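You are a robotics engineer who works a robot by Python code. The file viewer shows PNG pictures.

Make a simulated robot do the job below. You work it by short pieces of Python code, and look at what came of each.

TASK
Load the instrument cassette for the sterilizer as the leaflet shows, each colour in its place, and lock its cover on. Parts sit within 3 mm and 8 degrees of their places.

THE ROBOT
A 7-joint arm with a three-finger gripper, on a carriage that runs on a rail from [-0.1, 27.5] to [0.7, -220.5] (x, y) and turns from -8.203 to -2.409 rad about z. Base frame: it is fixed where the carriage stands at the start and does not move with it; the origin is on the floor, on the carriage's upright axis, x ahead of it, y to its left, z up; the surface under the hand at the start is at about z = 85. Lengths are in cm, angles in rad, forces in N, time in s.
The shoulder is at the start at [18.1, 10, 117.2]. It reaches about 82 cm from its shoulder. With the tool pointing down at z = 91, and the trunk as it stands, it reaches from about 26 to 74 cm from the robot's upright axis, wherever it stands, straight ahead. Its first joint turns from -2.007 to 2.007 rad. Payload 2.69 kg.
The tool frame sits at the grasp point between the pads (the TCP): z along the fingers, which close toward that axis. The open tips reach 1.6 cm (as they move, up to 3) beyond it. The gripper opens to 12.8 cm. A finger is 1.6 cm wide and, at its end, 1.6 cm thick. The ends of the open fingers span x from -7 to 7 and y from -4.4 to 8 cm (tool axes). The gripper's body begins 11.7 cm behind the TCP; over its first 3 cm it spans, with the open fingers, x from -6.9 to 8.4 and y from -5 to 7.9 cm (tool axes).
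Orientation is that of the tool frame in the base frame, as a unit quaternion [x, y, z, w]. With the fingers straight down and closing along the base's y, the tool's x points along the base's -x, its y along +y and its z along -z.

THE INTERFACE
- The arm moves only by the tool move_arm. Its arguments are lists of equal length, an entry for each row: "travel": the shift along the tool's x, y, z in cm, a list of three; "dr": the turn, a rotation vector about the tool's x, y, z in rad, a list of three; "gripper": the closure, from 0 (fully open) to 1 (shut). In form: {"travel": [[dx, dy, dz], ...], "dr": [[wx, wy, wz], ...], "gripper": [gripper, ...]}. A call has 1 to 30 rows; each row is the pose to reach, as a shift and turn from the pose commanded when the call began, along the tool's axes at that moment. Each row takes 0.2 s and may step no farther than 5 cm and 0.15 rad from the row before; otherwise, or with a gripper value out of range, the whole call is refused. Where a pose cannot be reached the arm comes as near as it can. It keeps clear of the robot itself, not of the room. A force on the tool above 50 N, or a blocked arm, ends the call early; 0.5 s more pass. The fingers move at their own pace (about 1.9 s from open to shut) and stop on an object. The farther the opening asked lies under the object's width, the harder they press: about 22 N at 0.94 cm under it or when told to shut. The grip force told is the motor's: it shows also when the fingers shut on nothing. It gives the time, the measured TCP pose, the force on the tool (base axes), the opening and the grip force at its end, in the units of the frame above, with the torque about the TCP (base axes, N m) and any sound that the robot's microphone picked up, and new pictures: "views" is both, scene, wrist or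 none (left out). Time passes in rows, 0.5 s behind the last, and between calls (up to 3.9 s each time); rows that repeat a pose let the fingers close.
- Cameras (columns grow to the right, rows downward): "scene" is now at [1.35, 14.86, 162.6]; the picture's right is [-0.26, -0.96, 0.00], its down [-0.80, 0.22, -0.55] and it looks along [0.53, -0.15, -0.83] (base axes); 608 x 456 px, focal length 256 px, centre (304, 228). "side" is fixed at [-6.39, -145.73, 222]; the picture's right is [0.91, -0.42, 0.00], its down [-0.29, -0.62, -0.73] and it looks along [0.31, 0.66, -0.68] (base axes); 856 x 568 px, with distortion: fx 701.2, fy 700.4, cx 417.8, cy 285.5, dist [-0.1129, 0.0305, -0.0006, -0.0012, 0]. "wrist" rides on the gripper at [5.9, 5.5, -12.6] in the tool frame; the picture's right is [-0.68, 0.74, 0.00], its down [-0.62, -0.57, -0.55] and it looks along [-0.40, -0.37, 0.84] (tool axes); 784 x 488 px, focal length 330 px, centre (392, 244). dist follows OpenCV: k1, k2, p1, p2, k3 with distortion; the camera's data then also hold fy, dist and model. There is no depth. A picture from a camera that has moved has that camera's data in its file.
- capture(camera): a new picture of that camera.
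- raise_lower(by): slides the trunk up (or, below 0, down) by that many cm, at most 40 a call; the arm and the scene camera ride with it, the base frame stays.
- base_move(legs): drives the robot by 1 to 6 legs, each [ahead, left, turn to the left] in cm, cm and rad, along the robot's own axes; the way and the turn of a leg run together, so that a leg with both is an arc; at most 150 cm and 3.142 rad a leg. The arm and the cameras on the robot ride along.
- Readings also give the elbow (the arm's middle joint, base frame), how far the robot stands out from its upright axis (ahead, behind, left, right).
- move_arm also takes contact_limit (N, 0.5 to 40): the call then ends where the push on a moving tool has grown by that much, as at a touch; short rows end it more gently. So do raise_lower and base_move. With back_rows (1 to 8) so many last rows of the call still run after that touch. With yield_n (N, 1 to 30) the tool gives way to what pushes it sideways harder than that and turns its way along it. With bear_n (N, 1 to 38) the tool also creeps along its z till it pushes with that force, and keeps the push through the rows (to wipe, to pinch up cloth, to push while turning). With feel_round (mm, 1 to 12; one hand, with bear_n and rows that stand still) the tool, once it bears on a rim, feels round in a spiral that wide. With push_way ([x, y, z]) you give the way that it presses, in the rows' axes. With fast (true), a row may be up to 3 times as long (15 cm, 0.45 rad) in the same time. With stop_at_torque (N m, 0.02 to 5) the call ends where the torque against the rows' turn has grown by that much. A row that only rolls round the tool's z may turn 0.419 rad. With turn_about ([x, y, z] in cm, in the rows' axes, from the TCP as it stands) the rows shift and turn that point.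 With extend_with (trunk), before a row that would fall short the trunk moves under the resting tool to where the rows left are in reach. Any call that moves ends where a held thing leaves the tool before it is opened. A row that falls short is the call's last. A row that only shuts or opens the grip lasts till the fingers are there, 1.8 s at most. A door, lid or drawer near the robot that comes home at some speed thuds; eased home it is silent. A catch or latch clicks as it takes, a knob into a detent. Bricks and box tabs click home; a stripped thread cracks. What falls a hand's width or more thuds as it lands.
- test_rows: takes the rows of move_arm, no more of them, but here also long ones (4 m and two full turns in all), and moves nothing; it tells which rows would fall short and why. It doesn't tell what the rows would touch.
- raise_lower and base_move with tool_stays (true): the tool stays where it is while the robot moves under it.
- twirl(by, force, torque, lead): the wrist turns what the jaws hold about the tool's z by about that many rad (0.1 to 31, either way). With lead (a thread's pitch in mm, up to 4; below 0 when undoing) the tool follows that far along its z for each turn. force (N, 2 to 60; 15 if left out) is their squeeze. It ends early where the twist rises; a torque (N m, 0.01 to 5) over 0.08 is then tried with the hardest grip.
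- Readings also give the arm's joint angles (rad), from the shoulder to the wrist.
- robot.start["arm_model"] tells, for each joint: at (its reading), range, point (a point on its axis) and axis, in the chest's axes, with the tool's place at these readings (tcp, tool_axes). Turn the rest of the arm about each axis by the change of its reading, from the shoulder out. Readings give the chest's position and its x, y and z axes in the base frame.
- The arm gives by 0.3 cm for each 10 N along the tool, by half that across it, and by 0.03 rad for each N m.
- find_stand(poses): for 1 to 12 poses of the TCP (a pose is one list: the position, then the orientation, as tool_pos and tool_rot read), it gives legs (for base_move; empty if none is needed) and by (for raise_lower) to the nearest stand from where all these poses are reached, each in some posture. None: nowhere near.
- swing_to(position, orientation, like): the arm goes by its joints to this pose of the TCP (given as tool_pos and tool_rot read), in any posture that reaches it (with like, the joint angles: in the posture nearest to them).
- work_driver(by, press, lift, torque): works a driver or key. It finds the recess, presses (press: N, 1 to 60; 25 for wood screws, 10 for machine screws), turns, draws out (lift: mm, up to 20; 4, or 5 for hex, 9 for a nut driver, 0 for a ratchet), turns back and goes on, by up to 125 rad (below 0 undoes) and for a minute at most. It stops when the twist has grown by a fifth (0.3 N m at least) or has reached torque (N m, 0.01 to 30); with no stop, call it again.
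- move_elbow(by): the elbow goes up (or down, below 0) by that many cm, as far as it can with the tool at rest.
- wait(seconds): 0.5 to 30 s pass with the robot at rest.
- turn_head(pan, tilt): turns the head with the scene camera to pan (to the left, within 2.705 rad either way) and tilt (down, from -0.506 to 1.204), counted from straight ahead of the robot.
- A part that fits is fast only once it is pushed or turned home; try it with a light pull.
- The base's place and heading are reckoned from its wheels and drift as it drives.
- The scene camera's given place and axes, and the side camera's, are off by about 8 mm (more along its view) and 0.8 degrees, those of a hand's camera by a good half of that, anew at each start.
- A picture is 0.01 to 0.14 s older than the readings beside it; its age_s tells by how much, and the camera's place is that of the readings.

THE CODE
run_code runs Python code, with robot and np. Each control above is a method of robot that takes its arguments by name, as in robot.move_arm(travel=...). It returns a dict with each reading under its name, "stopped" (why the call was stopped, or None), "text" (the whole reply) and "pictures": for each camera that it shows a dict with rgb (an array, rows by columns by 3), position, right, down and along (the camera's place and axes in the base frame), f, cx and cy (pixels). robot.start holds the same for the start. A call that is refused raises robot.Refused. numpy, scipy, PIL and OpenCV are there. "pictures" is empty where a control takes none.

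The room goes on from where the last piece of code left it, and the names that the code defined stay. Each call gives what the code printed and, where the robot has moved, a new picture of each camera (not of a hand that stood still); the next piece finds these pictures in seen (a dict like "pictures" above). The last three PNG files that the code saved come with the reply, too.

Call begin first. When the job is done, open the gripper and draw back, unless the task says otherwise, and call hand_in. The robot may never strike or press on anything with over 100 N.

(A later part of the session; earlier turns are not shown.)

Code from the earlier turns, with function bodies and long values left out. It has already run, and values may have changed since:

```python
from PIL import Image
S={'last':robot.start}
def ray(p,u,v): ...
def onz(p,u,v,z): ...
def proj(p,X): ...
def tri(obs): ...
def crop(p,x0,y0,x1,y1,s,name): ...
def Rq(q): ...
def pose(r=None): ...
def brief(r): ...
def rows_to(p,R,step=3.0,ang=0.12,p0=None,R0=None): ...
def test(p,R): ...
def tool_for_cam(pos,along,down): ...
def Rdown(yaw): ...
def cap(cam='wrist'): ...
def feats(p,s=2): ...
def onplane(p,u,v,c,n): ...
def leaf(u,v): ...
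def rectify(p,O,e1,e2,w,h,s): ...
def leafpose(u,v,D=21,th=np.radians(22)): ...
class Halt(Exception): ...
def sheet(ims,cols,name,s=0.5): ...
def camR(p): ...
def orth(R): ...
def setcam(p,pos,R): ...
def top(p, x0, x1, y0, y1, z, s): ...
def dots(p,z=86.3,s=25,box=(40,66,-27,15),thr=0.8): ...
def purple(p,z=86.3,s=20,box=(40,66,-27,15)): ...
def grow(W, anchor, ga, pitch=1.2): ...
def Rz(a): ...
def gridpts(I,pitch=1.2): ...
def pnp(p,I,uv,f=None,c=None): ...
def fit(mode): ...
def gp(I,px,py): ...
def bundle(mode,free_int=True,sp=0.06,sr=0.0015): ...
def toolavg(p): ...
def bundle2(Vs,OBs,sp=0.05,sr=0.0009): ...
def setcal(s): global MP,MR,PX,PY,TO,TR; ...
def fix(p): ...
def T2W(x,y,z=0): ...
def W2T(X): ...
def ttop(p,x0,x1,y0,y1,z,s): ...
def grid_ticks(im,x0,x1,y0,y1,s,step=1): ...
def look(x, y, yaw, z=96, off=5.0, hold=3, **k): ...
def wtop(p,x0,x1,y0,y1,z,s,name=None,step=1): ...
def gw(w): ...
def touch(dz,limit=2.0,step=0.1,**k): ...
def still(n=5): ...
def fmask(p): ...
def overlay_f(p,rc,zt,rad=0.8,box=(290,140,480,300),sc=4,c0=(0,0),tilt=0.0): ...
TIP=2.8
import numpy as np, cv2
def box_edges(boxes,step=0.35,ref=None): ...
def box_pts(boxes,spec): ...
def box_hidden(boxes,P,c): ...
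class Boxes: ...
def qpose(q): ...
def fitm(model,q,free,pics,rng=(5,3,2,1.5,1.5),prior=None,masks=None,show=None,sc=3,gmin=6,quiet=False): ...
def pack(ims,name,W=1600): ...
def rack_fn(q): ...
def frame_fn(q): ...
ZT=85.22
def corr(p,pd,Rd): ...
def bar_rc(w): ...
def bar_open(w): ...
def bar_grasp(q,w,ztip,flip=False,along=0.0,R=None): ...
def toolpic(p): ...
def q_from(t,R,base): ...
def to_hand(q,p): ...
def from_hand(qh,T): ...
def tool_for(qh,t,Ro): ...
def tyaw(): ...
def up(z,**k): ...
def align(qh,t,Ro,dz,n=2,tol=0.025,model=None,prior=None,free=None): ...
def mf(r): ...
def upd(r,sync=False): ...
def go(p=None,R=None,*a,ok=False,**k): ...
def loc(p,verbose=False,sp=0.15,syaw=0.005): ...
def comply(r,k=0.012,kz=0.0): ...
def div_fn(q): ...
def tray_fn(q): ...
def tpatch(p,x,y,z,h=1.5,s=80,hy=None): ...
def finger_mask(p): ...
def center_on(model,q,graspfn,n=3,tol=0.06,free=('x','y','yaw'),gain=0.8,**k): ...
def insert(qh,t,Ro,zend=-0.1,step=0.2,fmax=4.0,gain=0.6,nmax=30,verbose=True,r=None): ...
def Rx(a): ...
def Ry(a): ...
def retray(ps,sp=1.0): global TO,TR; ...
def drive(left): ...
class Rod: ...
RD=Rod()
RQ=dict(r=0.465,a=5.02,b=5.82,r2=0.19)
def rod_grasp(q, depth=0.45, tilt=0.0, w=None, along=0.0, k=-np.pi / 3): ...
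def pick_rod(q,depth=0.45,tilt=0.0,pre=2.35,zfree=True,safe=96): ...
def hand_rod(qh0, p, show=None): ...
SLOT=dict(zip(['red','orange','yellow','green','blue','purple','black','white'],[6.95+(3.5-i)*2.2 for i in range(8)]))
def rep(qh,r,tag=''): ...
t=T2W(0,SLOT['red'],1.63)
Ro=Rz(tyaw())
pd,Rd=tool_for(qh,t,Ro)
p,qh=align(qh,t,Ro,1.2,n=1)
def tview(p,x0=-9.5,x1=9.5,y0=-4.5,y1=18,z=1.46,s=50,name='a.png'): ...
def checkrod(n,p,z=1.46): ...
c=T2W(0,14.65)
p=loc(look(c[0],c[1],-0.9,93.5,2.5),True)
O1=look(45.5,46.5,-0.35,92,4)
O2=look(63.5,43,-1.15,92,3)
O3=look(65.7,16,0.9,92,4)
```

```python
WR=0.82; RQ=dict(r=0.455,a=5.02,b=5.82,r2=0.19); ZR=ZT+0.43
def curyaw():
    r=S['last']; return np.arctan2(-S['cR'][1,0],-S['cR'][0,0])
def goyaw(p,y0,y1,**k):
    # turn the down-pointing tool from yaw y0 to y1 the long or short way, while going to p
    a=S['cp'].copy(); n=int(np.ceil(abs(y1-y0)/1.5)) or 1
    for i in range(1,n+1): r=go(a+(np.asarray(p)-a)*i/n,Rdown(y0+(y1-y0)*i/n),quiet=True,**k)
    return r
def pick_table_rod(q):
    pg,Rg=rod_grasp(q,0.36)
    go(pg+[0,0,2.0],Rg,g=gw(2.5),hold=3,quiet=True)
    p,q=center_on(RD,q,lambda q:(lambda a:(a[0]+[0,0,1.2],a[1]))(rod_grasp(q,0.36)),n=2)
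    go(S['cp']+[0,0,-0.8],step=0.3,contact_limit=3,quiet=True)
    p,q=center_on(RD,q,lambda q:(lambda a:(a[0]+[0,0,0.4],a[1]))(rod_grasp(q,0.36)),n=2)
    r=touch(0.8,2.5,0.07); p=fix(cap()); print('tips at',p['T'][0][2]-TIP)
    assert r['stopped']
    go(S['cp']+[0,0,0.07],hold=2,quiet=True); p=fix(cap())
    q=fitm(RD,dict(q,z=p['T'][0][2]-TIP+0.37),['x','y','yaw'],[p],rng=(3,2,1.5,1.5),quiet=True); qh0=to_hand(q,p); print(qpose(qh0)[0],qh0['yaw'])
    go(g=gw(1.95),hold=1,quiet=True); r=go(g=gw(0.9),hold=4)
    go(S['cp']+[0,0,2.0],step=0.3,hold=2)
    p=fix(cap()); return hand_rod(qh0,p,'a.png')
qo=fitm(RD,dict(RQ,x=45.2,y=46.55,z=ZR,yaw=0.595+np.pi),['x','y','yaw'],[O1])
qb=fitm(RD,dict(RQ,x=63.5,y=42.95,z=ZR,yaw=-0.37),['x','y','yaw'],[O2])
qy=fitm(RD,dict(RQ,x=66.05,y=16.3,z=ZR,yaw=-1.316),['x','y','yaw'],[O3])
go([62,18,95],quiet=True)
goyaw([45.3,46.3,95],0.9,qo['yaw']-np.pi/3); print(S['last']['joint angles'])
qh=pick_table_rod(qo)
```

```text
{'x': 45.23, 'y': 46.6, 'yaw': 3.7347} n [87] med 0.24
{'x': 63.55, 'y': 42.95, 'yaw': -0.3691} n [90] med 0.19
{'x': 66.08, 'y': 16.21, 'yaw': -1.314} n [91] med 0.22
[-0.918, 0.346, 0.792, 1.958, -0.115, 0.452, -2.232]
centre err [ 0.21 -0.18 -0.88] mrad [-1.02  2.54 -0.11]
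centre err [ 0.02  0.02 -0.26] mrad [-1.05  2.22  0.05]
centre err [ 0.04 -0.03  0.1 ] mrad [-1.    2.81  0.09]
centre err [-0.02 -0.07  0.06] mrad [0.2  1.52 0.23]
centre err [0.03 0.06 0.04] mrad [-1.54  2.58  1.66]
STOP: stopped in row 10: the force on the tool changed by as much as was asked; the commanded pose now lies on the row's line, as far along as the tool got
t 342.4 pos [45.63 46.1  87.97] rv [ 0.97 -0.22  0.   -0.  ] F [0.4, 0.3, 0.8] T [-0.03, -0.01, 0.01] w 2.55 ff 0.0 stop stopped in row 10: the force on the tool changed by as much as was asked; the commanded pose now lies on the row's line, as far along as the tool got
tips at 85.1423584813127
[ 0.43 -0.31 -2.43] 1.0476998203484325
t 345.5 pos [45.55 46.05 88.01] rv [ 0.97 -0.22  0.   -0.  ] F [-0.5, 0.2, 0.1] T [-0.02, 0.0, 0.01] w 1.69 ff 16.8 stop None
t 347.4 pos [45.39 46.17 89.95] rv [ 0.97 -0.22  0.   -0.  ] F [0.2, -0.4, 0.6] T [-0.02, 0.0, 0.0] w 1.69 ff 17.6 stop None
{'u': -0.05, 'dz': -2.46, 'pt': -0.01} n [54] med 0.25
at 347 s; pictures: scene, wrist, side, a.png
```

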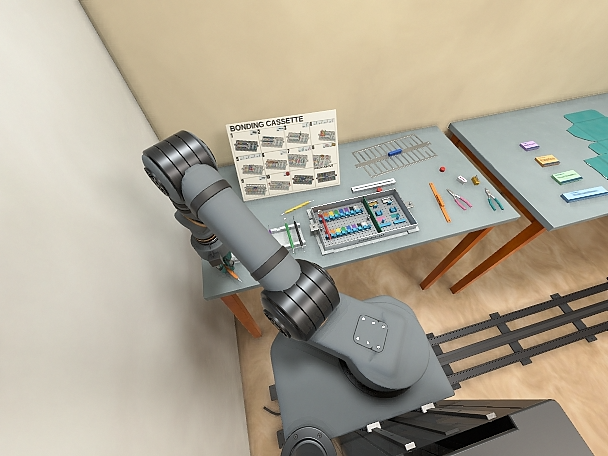

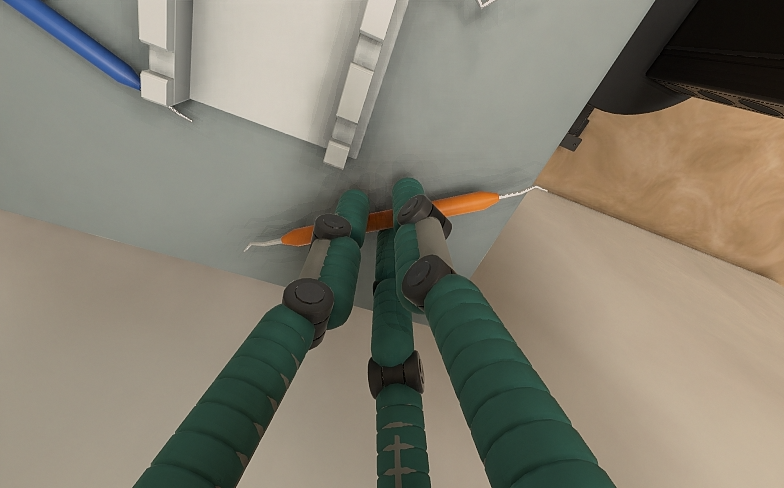

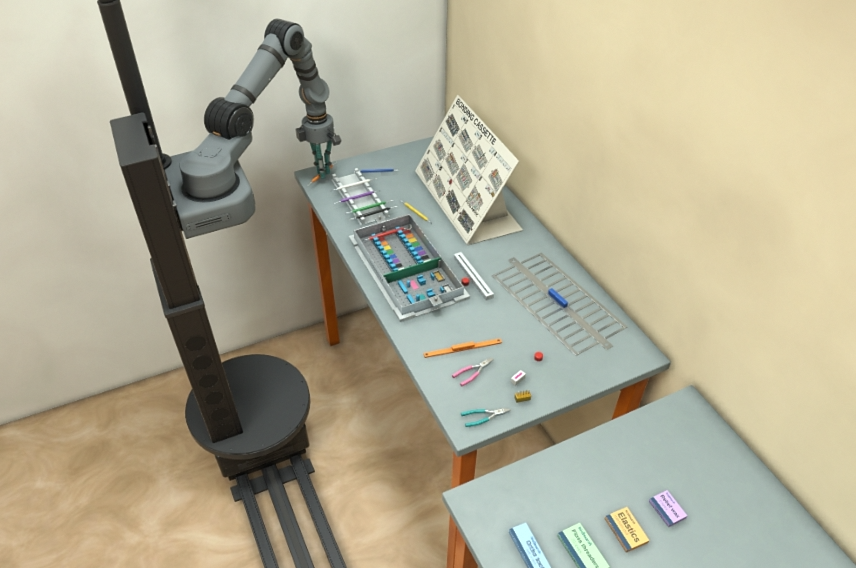

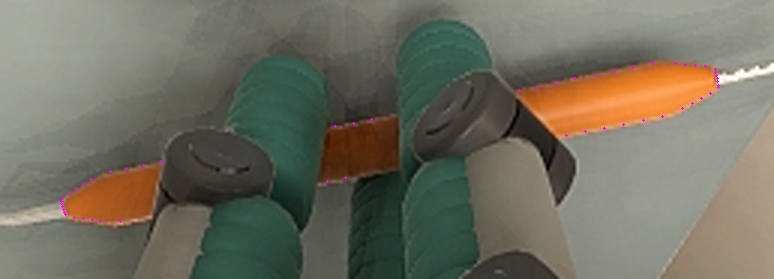

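```python
def place_rod(n,qh,y0,zrel=0.72):
    up(95,step=1.5)
    t=T2W(0,SLOT[n]+0.01,1.46); Ro=Rz(tyaw()); pd,Rd=tool_for(qh,t,Ro)
    goyaw(np.r_[pd[:2],95],y0,-np.pi/3,step=2.5,ang=0.1)
    go(pd+[0,0,3.2],Rd,step=1.0,hold=2,quiet=True)
    p=loc(cap()); qh=hand_rod(qh,p)
    p,qh=align(qh,t,Ro,3.0,n=1)
    go(S['cp']+[0,0,-1.3],step=0.3,contact_limit=3,hold=2,quiet=True)
    p,qh=align(qh,t,Ro,1.6,n=1)
    r,p=insert(qh,t,Ro,zend=zrel+0.06,step=0.13,fmax=1.5)
    return qh,t,Ro,r,p
qh,t,Ro,r,p=place_rod('orange',qh,qo['yaw']-np.pi/3)
crop(p,220,100,580,340,4,'a.png');
```

```text
{'u': -0.05, 'dz': -2.42, 'pt': -0.0} n [53] med 0.13
align err [ 0.17 -0.08 -0.09] mrad [ 1.92 -9.59  0.71] dots 43
align err [-0.03  0.   -0.07] mrad [-3.94  0.84  0.75] dots 41
align err [-0.09 -0.04 -0.21] mrad [-4.43  0.85  1.1 ] dots 39
align err [0.01 0.03 0.04] mrad [ 3.38 -1.92  1.28] dots 37
 F [-0.25 -0.1  -0.36] T [-0.02, 0.0, -0.05] obj [ 0.   12.42  2.91] ypr [-1.  2. -3.] w 1.6 n 37
 F [-0.25 -0.44 -0.24] T [0.03, 0.0, 0.0] obj [-0.01 12.43  2.75] ypr [-1.  2. -3.] w 1.6 n 41
 F [-0.1   0.31 -0.15] T [0.02, -0.01, 0.0] obj [-0.02 12.46  2.58] ypr [-2.  2. -4.] w 1.6 n 39
 F [ 0.1   0.18 -0.29] T [-0.02, -0.03, -0.01] obj [-0.02 12.46  2.58] ypr [-1.  2. -4.] w 1.6 n 38
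 F [-0.03  0.25 -0.45] T [0.03, 0.01, -0.01] obj [-0.02 12.46  2.38] ypr [-1.  1. -4.] w 1.6 n 39
 F [ 0.02 -0.03 -0.38] T [-0.06, 0.0, 0.03] obj [-0.02 12.46  2.27] ypr [-1.  1. -3.] w 1.6 n 36
 F [-0.2   0.08  2.15] T [0.02, -0.01, -0.03] obj [-0.02 12.43  2.24] ypr [-1.  1. -3.] w 1.6 n 38
at 370 s; pictures: scene, wrist, side, a.png
```

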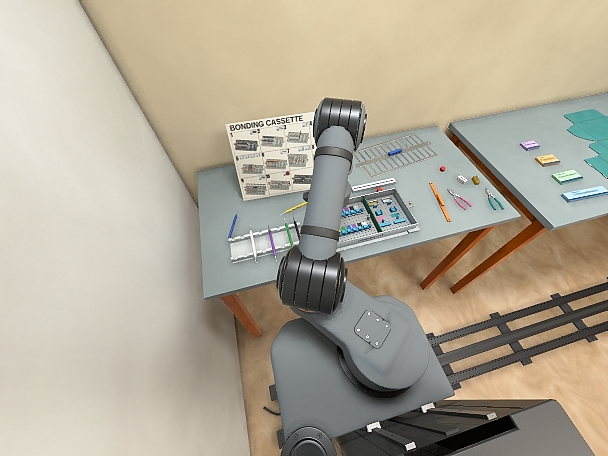

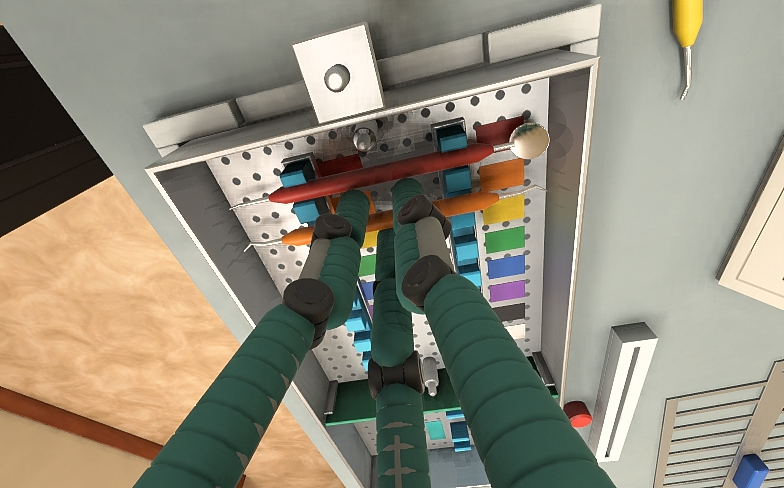

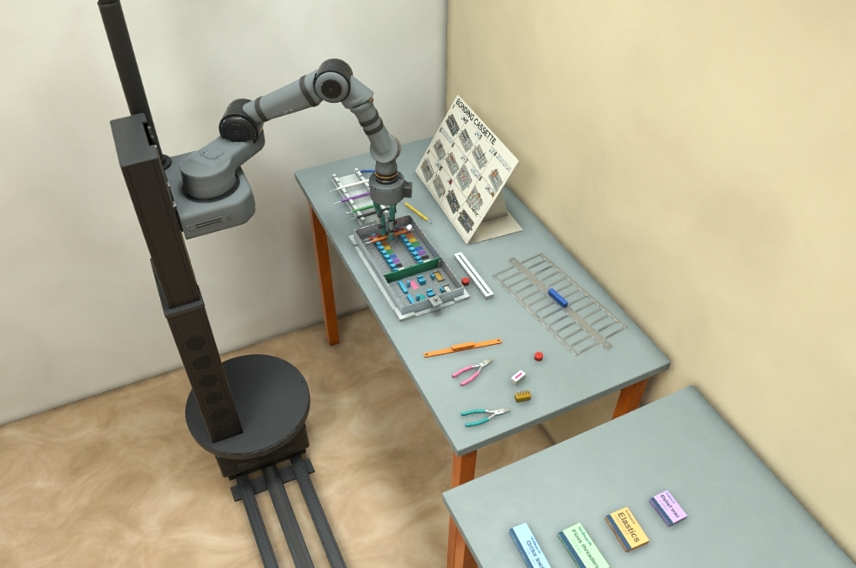

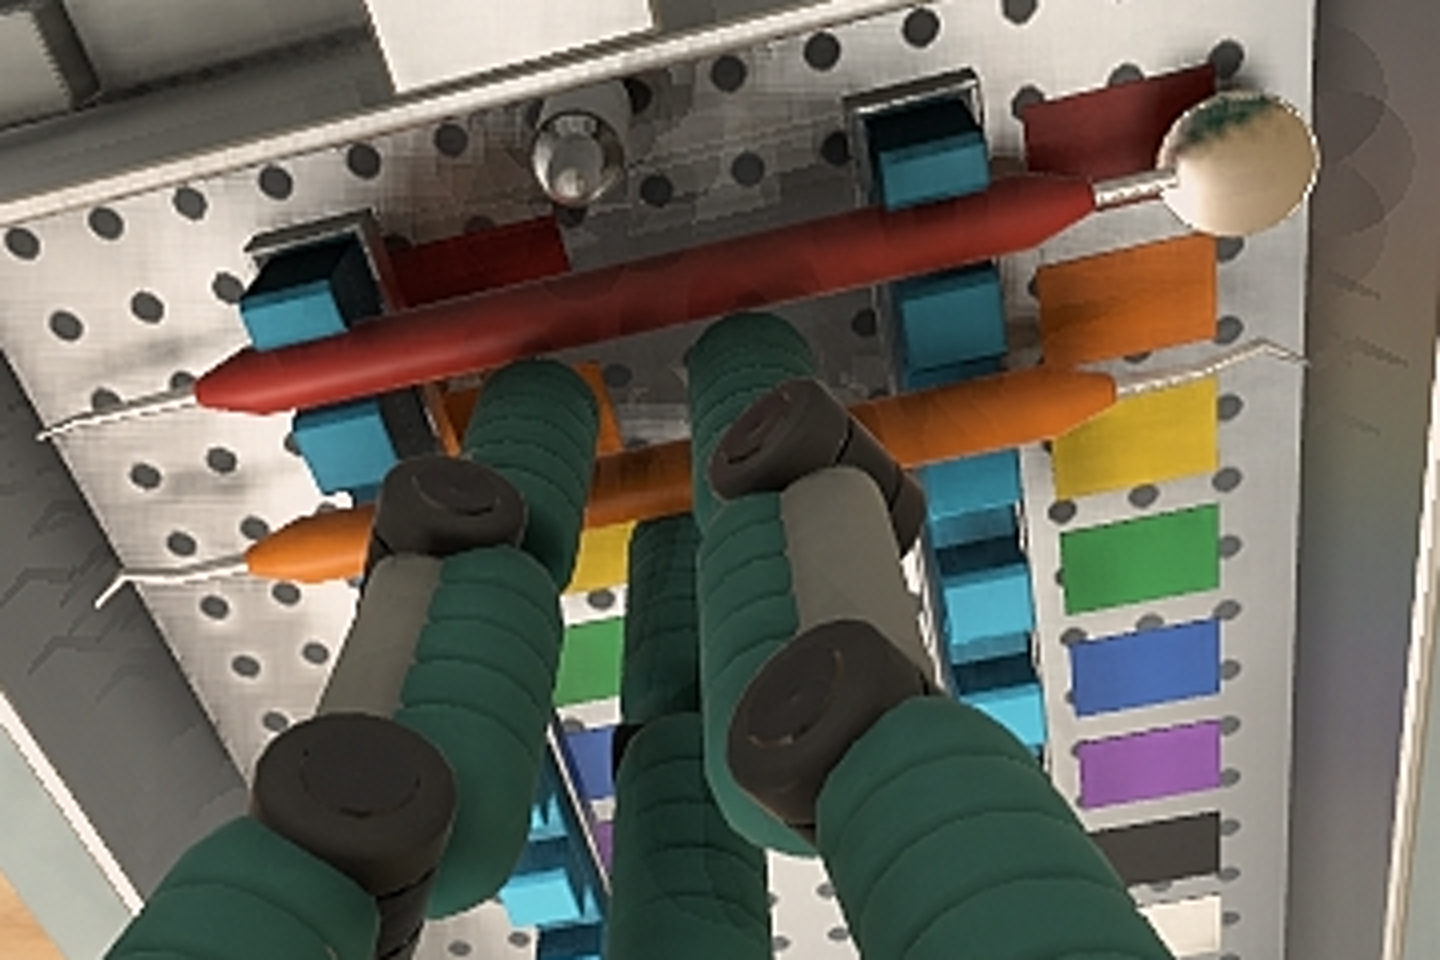

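```python
def release_rod(n,r):
    if mf(r)[2]>1: r=go(S['cp']+[0,0,0.05+0.03*mf(r)[2]],hold=3,quiet=True)
    print(mf(r)); r=go(g=gw(2.05),hold=5); up(93.5,step=0.7)
    c=T2W(0,SLOT[n]); p=loc(look(c[0],c[1],-0.9,93.5,4.0),True)
    for m in SLOT:
        if m in DONE or m==n:
            if abs(SLOT[m]-SLOT[n])<3: checkrod(m,p)
    DONE.add(n); tview(p,y0=SLOT[n]-4,y1=min(18,SLOT[n]+9)); return p
DONE={'red'}
p=release_rod('orange',r)
```

```text
[ 0.44 -0.06  0.34]
t 372.4 pos [52.71  6.5  90.04] rv [ 0.5   0.87 -0.    0.  ] F [-1.0, -1.0, 1.3] T [-0.01, -0.03, 0.01] w 2.02 ff 0.1 stop None
loc n 69 d [ 0.   -0.07 -0.01] [-0.35  0.56  0.06] rms 0.17
red [ 0.07  0.04 -0.  ] yaw 0.000
orange [ 0.06 -0.03 -0.  ] yaw -0.000
at 375 s; pictures: scene, wrist, side, a.png
```

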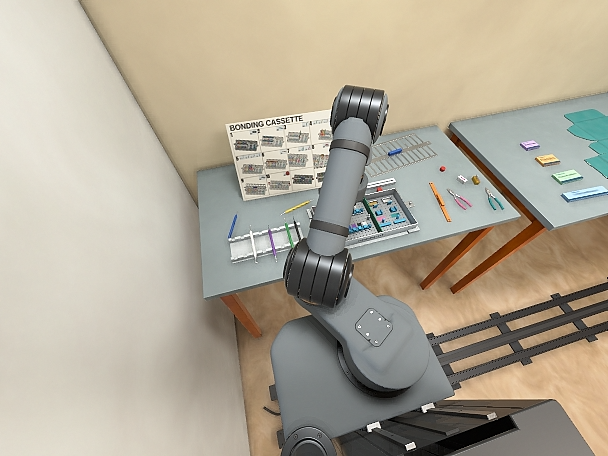

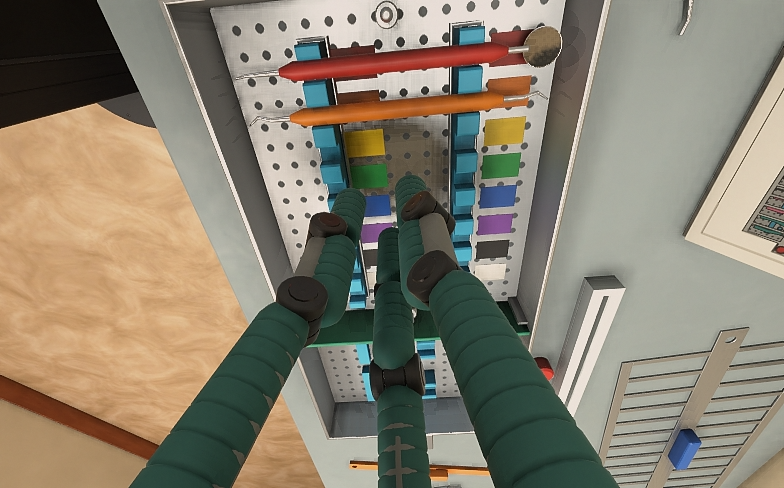

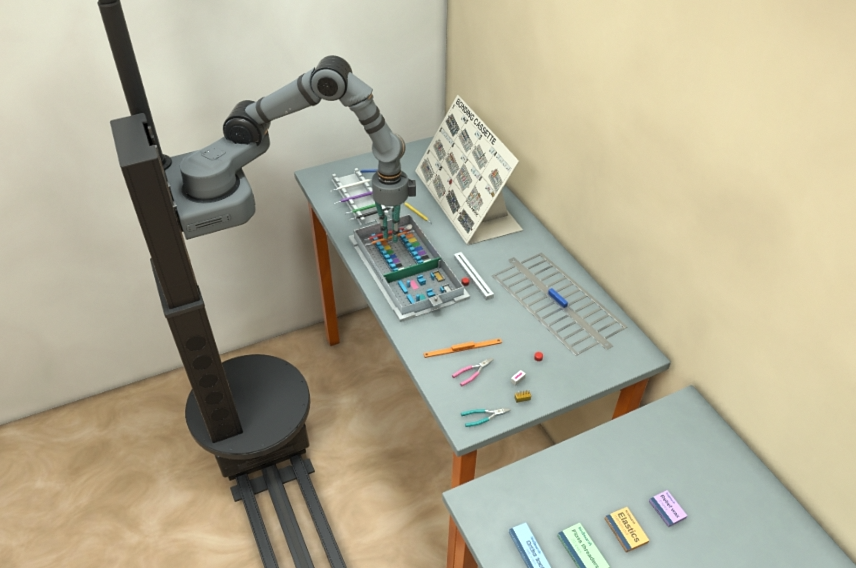

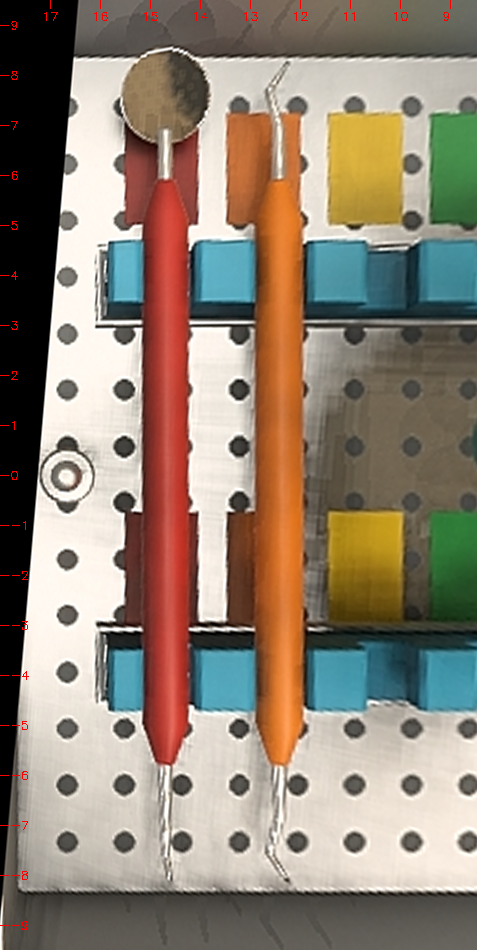

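```python
up(95)
goyaw([66.2,16.3,95],-0.9,qy['yaw']-np.pi/3); print(S['last']['joint angles'])
qh=pick_table_rod(qy)
assert 1.5<S['last']['gripper_width']<1.85
qh,t,Ro,r,p=place_rod('yellow',qh,qy['yaw']-np.pi/3,zrel=0.78)
p=release_rod('yellow',r)
```

```text
[-0.595, 0.75, 1.112, 1.143, -0.274, 1.037, 1.929]
centre err [ 0.21  0.16 -0.62] mrad [-2.79 -1.09 -1.14]
centre err [ 0.1  -0.06 -0.26] mrad [-2.48 -0.48 -3.05]
centre err [ 0.01 -0.02 -0.06] mrad [-3.16 -1.18 -3.16]
centre err [-0.03  0.01  0.09] mrad [-3.53 -0.62  4.27]
STOP: stopped in row 12: the force on the tool changed by as much as was asked; the commanded pose now lies on the row's line, as far along as the tool got
t 385.9 pos [66.72 16.52 87.96] rv [ 0.93  0.38  0.   -0.  ] F [0.1, -0.7, 0.5] T [0.01, -0.01, -0.02] w 2.5 ff 0.1 stop stopped in row 12: the force on the tool changed by as much as was asked; the commanded pose now lies on the row's line, as far along as the tool got
tips at 85.17061606807789
[ 0.48 -0.18 -2.43] 1.0484728483058015
t 389.4 pos [66.63 16.45 87.98] rv [ 0.93  0.38  0.   -0.  ] F [0.2, 0.2, 0.0] T [0.0, -0.04, -0.02] w 1.67 ff 17.4 stop None
t 391.3 pos [66.67 16.54 90.04] rv [ 0.93  0.38  0.   -0.  ] F [-0.1, 0.9, -0.4] T [-0.02, 0.01, -0.01] w 1.67 ff 17.5 stop None
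{'u': 0.11, 'dz': -2.46, 'pt': -0.0} n [54] med 0.20
{'u': 0.12, 'dz': -2.48, 'pt': -0.0} n [54] med 0.26
align err [-0.01 -0.12 -0.13] mrad [-1.11  1.92 -2.55] dots 48
align err [ 0.04 -0.02 -0.04] mrad [-1.26  2.11 -2.31] dots 46
align err [ 0.15  0.03 -0.17] mrad [-1.2   2.29 -1.97] dots 46
align err [-0.06  0.    0.01] mrad [-3.73 -7.51  6.59] dots 45
 F [ 0.27 -0.19 -0.03] T [0.02, 0.0, 0.03] obj [ 0.03 10.18  2.85] ypr [ 2. -2.  1.] w 1.67 n 48
 F [ 0.14 -0.05 -0.34] T [0.01, 0.02, 0.02] obj [ 0.04 10.28  2.71] ypr [ 2. -1.  1.] w 1.67 n 47
 F [-0.08 -0.02 -0.3 ] T [-0.03, -0.02, 0.03] obj [ 0.02 10.3   2.59] ypr [ 2. -1.  1.] w 1.67 n 48
 F [ 0.02 -0.16 -0.28] T [0.04, -0.01, 0.01] obj [-0.   10.2   2.48] ypr [ 2. -1.  1.] w 1.67 n 46
 F [ 0.07 -0.11 -0.15] T [0.01, -0.01, 0.0] obj [ 0.02 10.34  2.31] ypr [ 2. -1.  1.] w 1.67 n 44
 F [ 0.09 -0.04  0.05] T [0.0, 0.01, -0.01] obj [-0.   10.24  2.21] ypr [ 2. -1.  1.] w 1.67 n 45
[ 0.09 -0.04  0.05]
t 408.4 pos [52.66  4.15 90.11] rv [ 0.5   0.87 -0.   -0.  ] F [-0.1, -0.9, 0.6] T [-0.01, 0.01, 0.01] w 2.0 ff 0.1 stop None
loc n 63 d [ 0.   -0.01 -0.03] [ 0.78  0.06 -0.64] rms 0.16
orange [ 0.16  0.05 -0.  ] yaw 0.000
yellow [-0.05 -0.01 -0.  ] yaw -0.002
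at 411 s; pictures: scene, wrist, side, a.png
```

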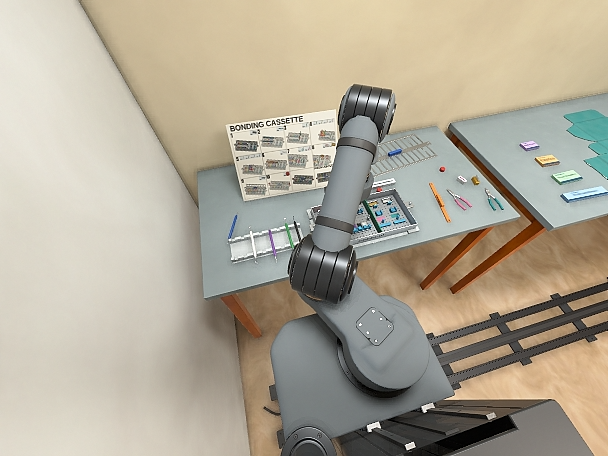

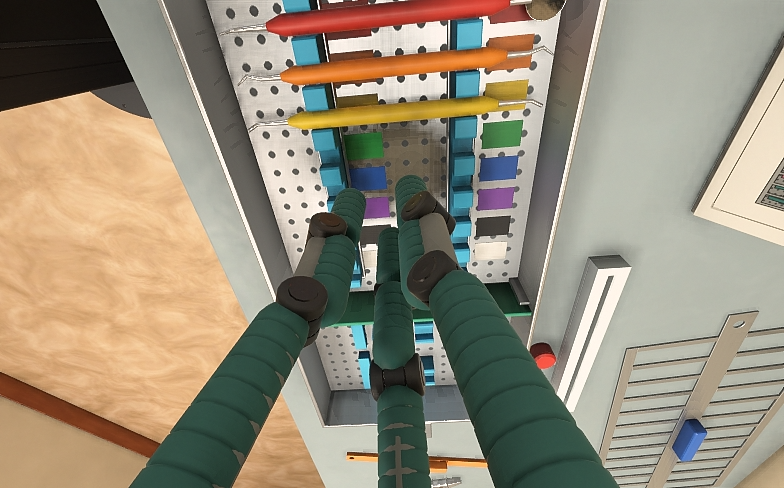

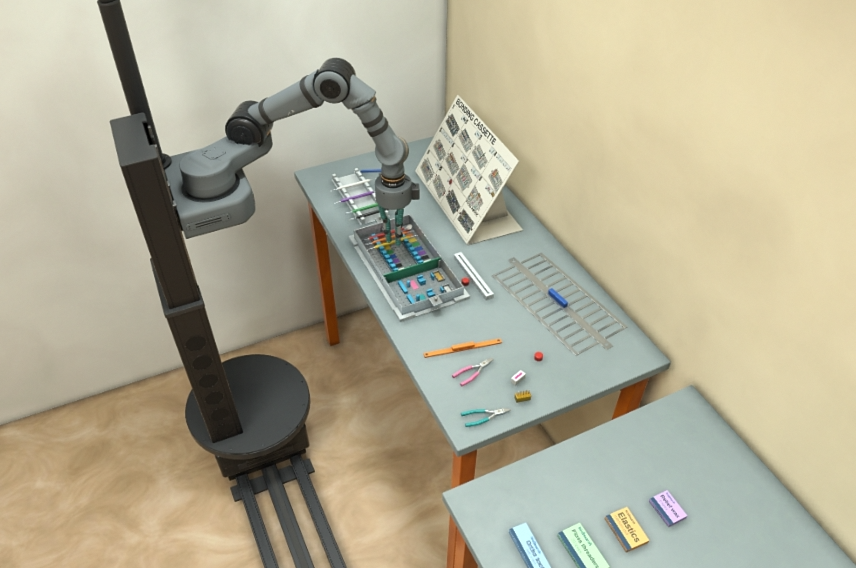

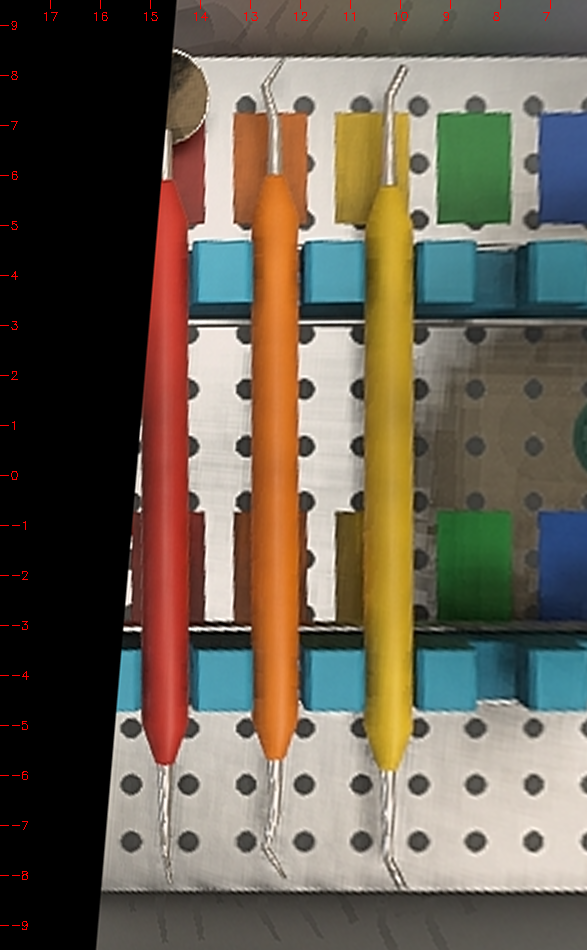

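```python
def pick_holder_rod(q,depth=0.37):
    p,q=pick_rod(q,depth); qh0=to_hand(q,p); print(qpose(qh0)[0],qh0['yaw'])
    go(g=gw(1.95),hold=1,quiet=True); r=go(g=gw(0.9),hold=4)
    p=fix(cap()); qh=hand_rod(qh0,p); print('rod z',from_hand(qh,p['T'])['z'])
    assert 1.5<r['gripper_width']<1.85
    go(S['cp']+[0,0,2.0],step=0.3,hold=2,contact_limit=5,quiet=True)
    p=fix(cap()); return hand_rod(qh,p)
up(95); go([52.6,23.2,95],Rdown(-np.pi/3),quiet=True)
qh=pick_holder_rod(dict(RQ,x=52.65,y=22.76,z=87.18,yaw=0.004))
ZREL=lambda qh: max(0.75,(2.8+qh['z'])+0.42+0.08)
print('zrel',ZREL(qh))
qh,t,Ro,r,p=place_rod('green',qh,-np.pi/3,zrel=ZREL(qh))
p=release_rod('green',r)
```

```text
centre err [ 0.1  -0.16 -0.55] mrad [-0.39  0.83  2.33]
centre err [ 0.05 -0.01 -0.11] mrad [-0.43  0.84  1.94]
centre err [-0.03  0.04  0.03] mrad [-0.79  4.18  0.44]
[ 0.3  -0.22 -2.4 ] 1.047638691796944
t 420.1 pos [52.68 23.01 89.54] rv [0.5  0.87 0.   0.  ] F [0.3, 1.1, 0.2] T [0.0, 0.02, -0.01] w 1.6 ff 17.0 stop None
{'u': -0.05, 'dz': -2.37, 'pt': 0.0} n [52] med 0.22
rod z 87.2087206062435
{'u': -0.05, 'dz': -2.37, 'pt': 0.0} n [53] med 0.13
zrel 0.9335801233495359
{'u': -0.05, 'dz': -2.35, 'pt': 0.0} n [52] med 0.13
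align err [ 0.12  0.01 -0.06] mrad [-1.02  1.34 -0.28] dots 44
align err [-0.01 -0.04 -0.06] mrad [-1.32  1.29  0.02] dots 45
align err [-0.   -0.14 -0.17] mrad [-1.48  1.23  0.25] dots 45
align err [ 0.05  0.05 -0.06] mrad [-1.02  1.85 -0.13] dots 46
 F [-0.04  0.03 -0.62] T [-0.01, 0.01, -0.01] obj [0.04 8.   2.95] ypr [ 0. -1.  1.] w 1.6 n 44
 F [-0.1  -0.29 -0.32] T [-0.01, 0.01, 0.04] obj [0.03 8.01 2.85] ypr [ 0. -2.  1.] w 1.6 n 45
 F [ 0.09  0.12 -0.33] T [0.01, 0.03, -0.01] obj [-0.04  8.13  2.75] ypr [ 0. -1.  1.] w 1.6 n 42
 F [-0.35 -0.05 -0.48] T [0.02, -0.02, 0.02] obj [-0.03  8.13  2.64] ypr [ 0. -2.  1.] w 1.6 n 43
 F [ 0.14  0.39 -0.22] T [-0.04, 0.01, 0.03] obj [0.03 8.01 2.44] ypr [ 0. -2.  1.] w 1.6 n 43
[ 0.14  0.39 -0.22]
t 437.1 pos [52.8   1.99 90.21] rv [0.5  0.87 0.   0.  ] F [0.5, 0.5, -0.1] T [0.02, 0.02, 0.01] w 2.0 ff 0.1 stop None
loc n 63 d [ 0.05  0.11 -0.04] [ 1.47 -0.16  0.71] rms 0.18
yellow [-0.07  0.01 -0.  ] yaw -0.002
green [ 0.14  0.04 -0.  ] yaw 0.002
at 440 s; pictures: scene, wrist, side, a.png
```

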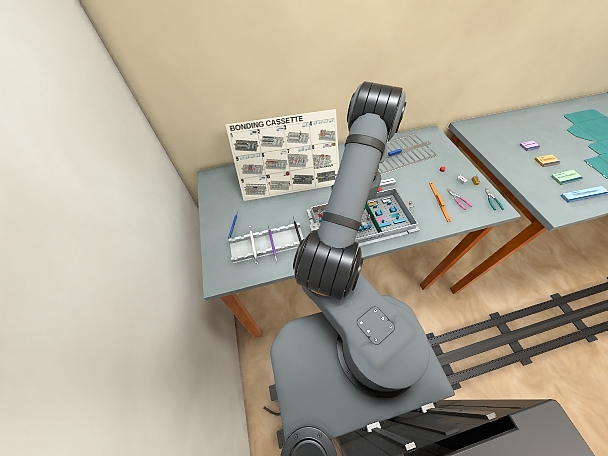

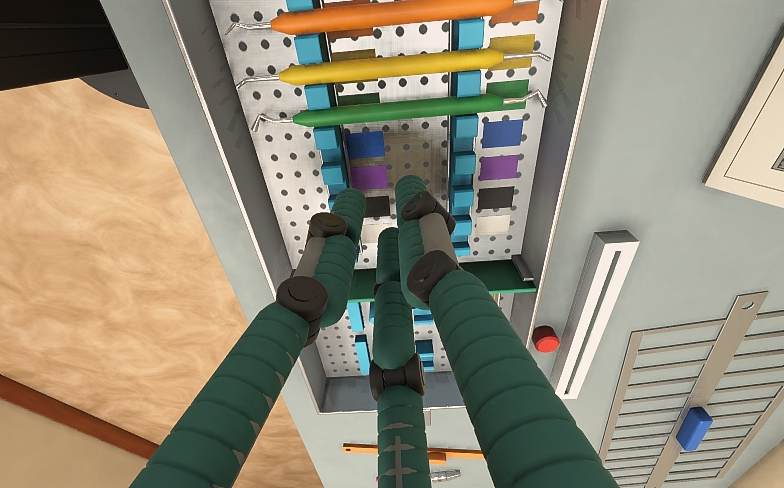

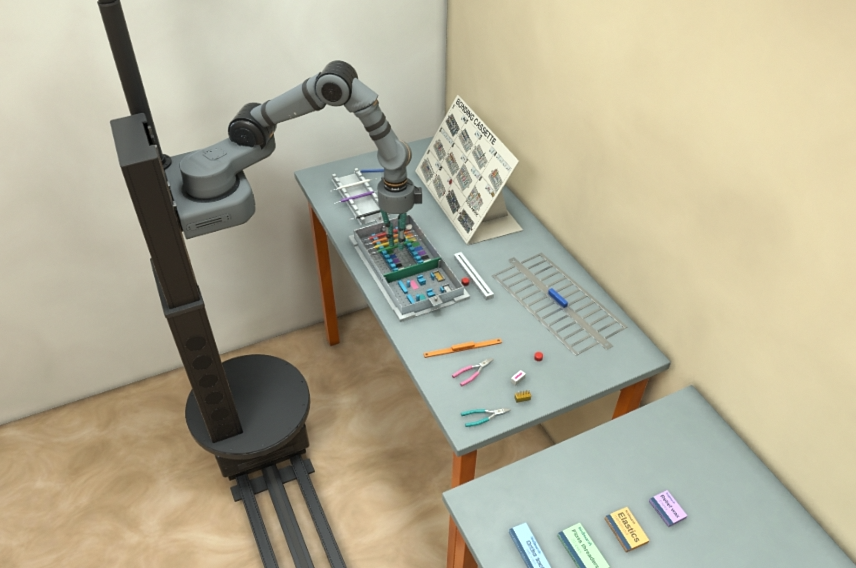

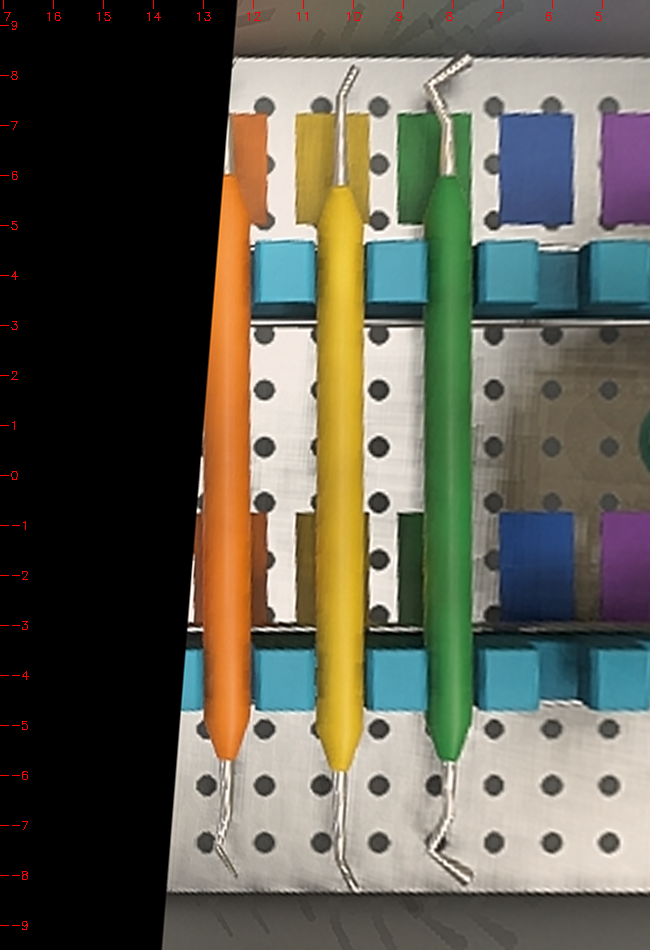

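```python
up(95)
go([58,30,95],Rdown(-1.2),quiet=True)
go([63.6,43.3,95],Rdown(qb['yaw']-np.pi/3),quiet=True); print(S['last']['joint angles'])
qh=pick_table_rod(qb)
assert 1.5<S['last']['gripper_width']<1.85
up(95,step=1.5); go([58,30,95],quiet=True)
qh,t,Ro,r,p=place_rod('blue',qh,qb['yaw']-np.pi/3,zrel=ZREL(qh))
p=release_rod('blue',r)
```

```text
[-0.745, 0.374, 1.18, 0.969, -0.321, 1.166, 1.471]
centre err [ 0.06  0.02 -0.89] mrad [2.2  1.27 0.42]
centre err [ 0.06 -0.05 -0.1 ] mrad [ 1.86  1.54 -0.7 ]
centre err [-0.02 -0.04 -0.06] mrad [ 1.83  1.71 -3.65]
STOP: stopped in row 12: the force on the tool changed by as much as was asked; the commanded pose now lies on the row's line, as far along as the tool got
t 451.1 pos [63.68 43.49 87.94] rv [ 0.65  0.76 -0.    0.  ] F [-1.0, 0.5, 0.0] T [0.06, 0.0, -0.01] w 2.52 ff 0.0 stop stopped in row 12: the force on the tool changed by as much as was asked; the commanded pose now lies on the row's line, as far along as the tool got
tips at 85.15500554535014
[ 0.42 -0.17 -2.43] 1.0480328999369095
t 454.1 pos [63.65 43.45 88.12] rv [ 0.65  0.76 -0.    0.  ] F [-1.0, -0.1, -0.1] T [0.02, 0.0, -0.01] w 1.67 ff 17.2 stop None
t 456.0 pos [63.72 43.26 90.  ] rv [ 0.65  0.76 -0.    0.  ] F [0.1, 1.1, -0.8] T [0.0, 0.02, -0.01] w 1.67 ff 17.9 stop None
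{'u': 0.08, 'dz': -2.49, 'pt': 0.0} n [55] med 0.12
{'u': 0.08, 'dz': -2.47, 'pt': 0.0} n [55] med 0.17
align err [ 0.1  -0.07 -0.11] mrad [-0.89 -2.51  3.53] dots 41
align err [-0.01 -0.05  0.  ] mrad [ 1.64  6.15 -5.55] dots 41
align err [-0.06 -0.04 -0.17] mrad [ 1.59  6.23 -5.03] dots 44
align err [ 0.06  0.05 -0.03] mrad [-1.73 -3.32  4.47] dots 41
 F [ 0.65  0.34 -0.18] T [0.01, 0.04, 0.01] obj [-0.03  5.9   2.98] ypr [5. 3. 2.] w 1.68 n 43
 F [ 0.26 -0.09 -0.32] T [-0.01, -0.01, 0.02] obj [0.02 5.89 2.83] ypr [4. 3. 2.] w 1.68 n 43
 F [ 0.24 -0.08 -0.45] T [0.01, -0.02, 0.0] obj [0.02 5.89 2.72] ypr [-4.  4.  2.] w 1.68 n 43
 F [ 0.   -0.07 -0.1 ] T [-0.03, 0.01, 0.0] obj [0.01 5.85 2.55] ypr [-4.  4.  2.] w 1.68 n 42
 F [-0.22  0.03 -0.17] T [-0.02, -0.03, -0.02] obj [0.01 5.85 2.44] ypr [5. 4. 2.] w 1.68 n 43
 F [ 0.02 -0.05 -0.04] T [0.01, -0.03, 0.01] obj [-0.08  5.87  2.29] ypr [-4.  4.  2.] w 1.68 n 43
[ 0.02 -0.05 -0.04]
t 474.9 pos [52.62 -0.18 90.27] rv [ 0.5   0.87  0.   -0.  ] F [-0.4, -0.2, -0.7] T [0.04, -0.01, 0.02] w 1.98 ff 0.0 stop None
loc n 50 d [-0.05  0.05  0.  ] [ 0.35  0.37 -0.61] rms 0.13
green [ 0.14  0.05 -0.  ] yaw 0.001
blue [-0.08  0.03 -0.  ] yaw -0.005
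at 477 s; pictures: scene, wrist, side, a.png
```

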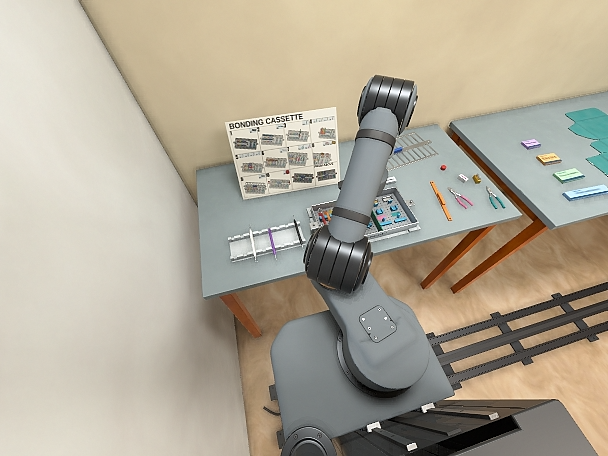

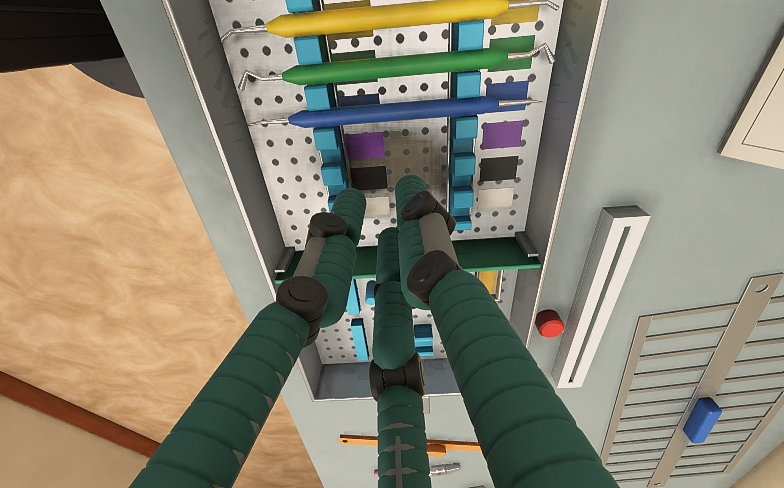

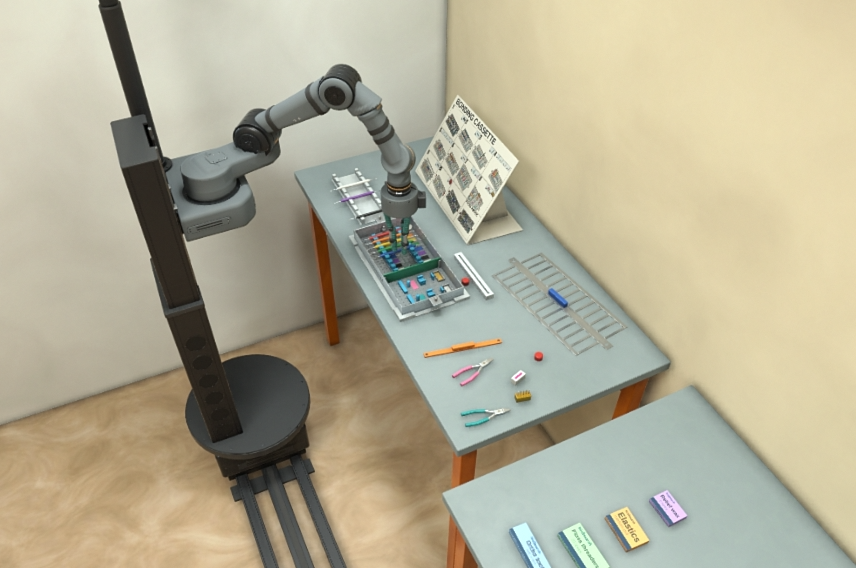

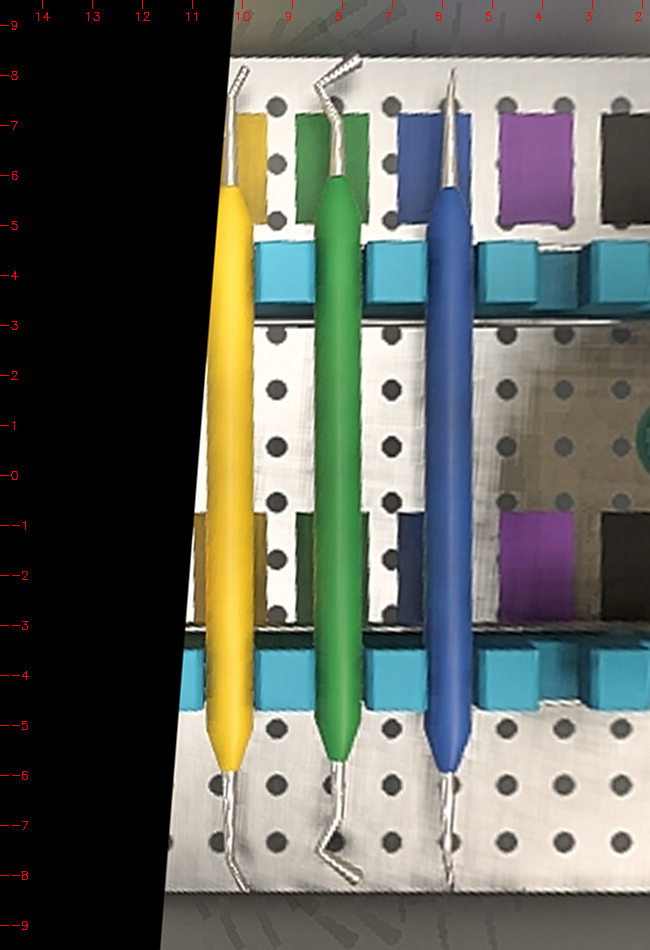

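```python
up(95)
qp=dict(RQ,x=51.25,y=29.42,z=87.2,yaw=np.pi)
goyaw([52,29,95],-0.9,np.pi*2/3); print(S['last']['joint angles'])
_rg=rod_grasp
rod_grasp=lambda q,depth=0.45,tilt=0.0: _rg(q,depth,tilt,along=-0.8)
try: qh=pick_holder_rod(qp,0.35)
finally: rod_grasp=_rg
qh,t,Ro,r,p=place_rod('purple',qh,np.pi*2/3,zrel=ZREL(qh))
p=release_rod('purple',r)
```

```text
[-0.422, 0.178, 0.717, 2.089, -0.098, 0.389, -1.95]
centre err [ 0.07 -0.01 -0.52] mrad [ 0.9  -0.54 -1.6 ]
centre err [ 0.04 -0.08 -0.23] mrad [ 0.35 -1.05 -2.76]
centre err [ 0.15 -0.13 -0.14] mrad [ 0.85 -0.68 -4.79]
centre err [0.02 0.04 0.04] mrad [ 0.54 -0.3   4.96]
[ 0.77  0.46 -2.41] 1.0521582021448617
t 491.2 pos [52.11 28.94 89.66] rv [ 0.87 -0.5   0.    0.  ] F [-0.5, 0.7, -0.3] T [0.0, -0.02, 0.01] w 1.6 ff 17.2 stop None
{'u': 0.8, 'dz': -2.45, 'pt': -0.0} n [53] med 0.23
rod z 87.14846960051528
{'u': 0.82, 'dz': -2.44, 'pt': 0.0} n [54] med 0.13
{'u': 0.87, 'dz': -2.43, 'pt': 0.0} n [51] med 0.13
align err [ 0.07 -0.15 -0.16] mrad [ 2.34 -1.11  2.44] dots 39
align err [-0.03  0.01  0.04] mrad [-2.24 -1.01 -3.79] dots 43
align err [ 0.01  0.14 -0.12] mrad [-2.2  -0.27 -3.61] dots 42
align err [-0.   -0.02  0.04] mrad [-2.28 -0.48 -4.14] dots 40
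 F [0.28 0.09 0.12] T [-0.02, -0.03, -0.01] obj [0.   3.68 2.91] ypr [-5.  1.  2.] w 1.59 n 39
 F [ 0.08 -0.07 -0.12] T [-0.04, 0.0, 0.01] obj [-0.01  3.69  2.74] ypr [-5.  1.  3.] w 1.59 n 39
 F [ 0.26  0.21 -0.08] T [-0.04, -0.02, 0.0] obj [-0.02  3.71  2.58] ypr [4. 1. 3.] w 1.59 n 39
 F [ 0.4   0.15 -0.49] T [0.0, 0.0, 0.0] obj [-0.01  3.71  2.47] ypr [4. 1. 3.] w 1.59 n 39
 F [ 0.07 -0.25  0.1 ] T [0.0, 0.02, 0.0] obj [-0.04  3.61  2.32] ypr [-5.  1.  2.] w 1.59 n 38
[ 0.07 -0.25  0.1 ]
t 514.1 pos [51.74 -2.48 90.22] rv [0.5  0.87 0.   0.  ] F [-0.4, 0.4, -0.2] T [-0.04, 0.01, 0.02] w 2.01 ff 0.0 stop None
loc n 44 d [0.02 0.01 0.02] [0.17 0.12 0.39] rms 0.14
blue [-0.11  0.07 -0.  ] yaw 0.000
purple [ 0.02  0.06 -0.  ] yaw -0.001
at 517 s; pictures: scene, wrist, side, a.png
```

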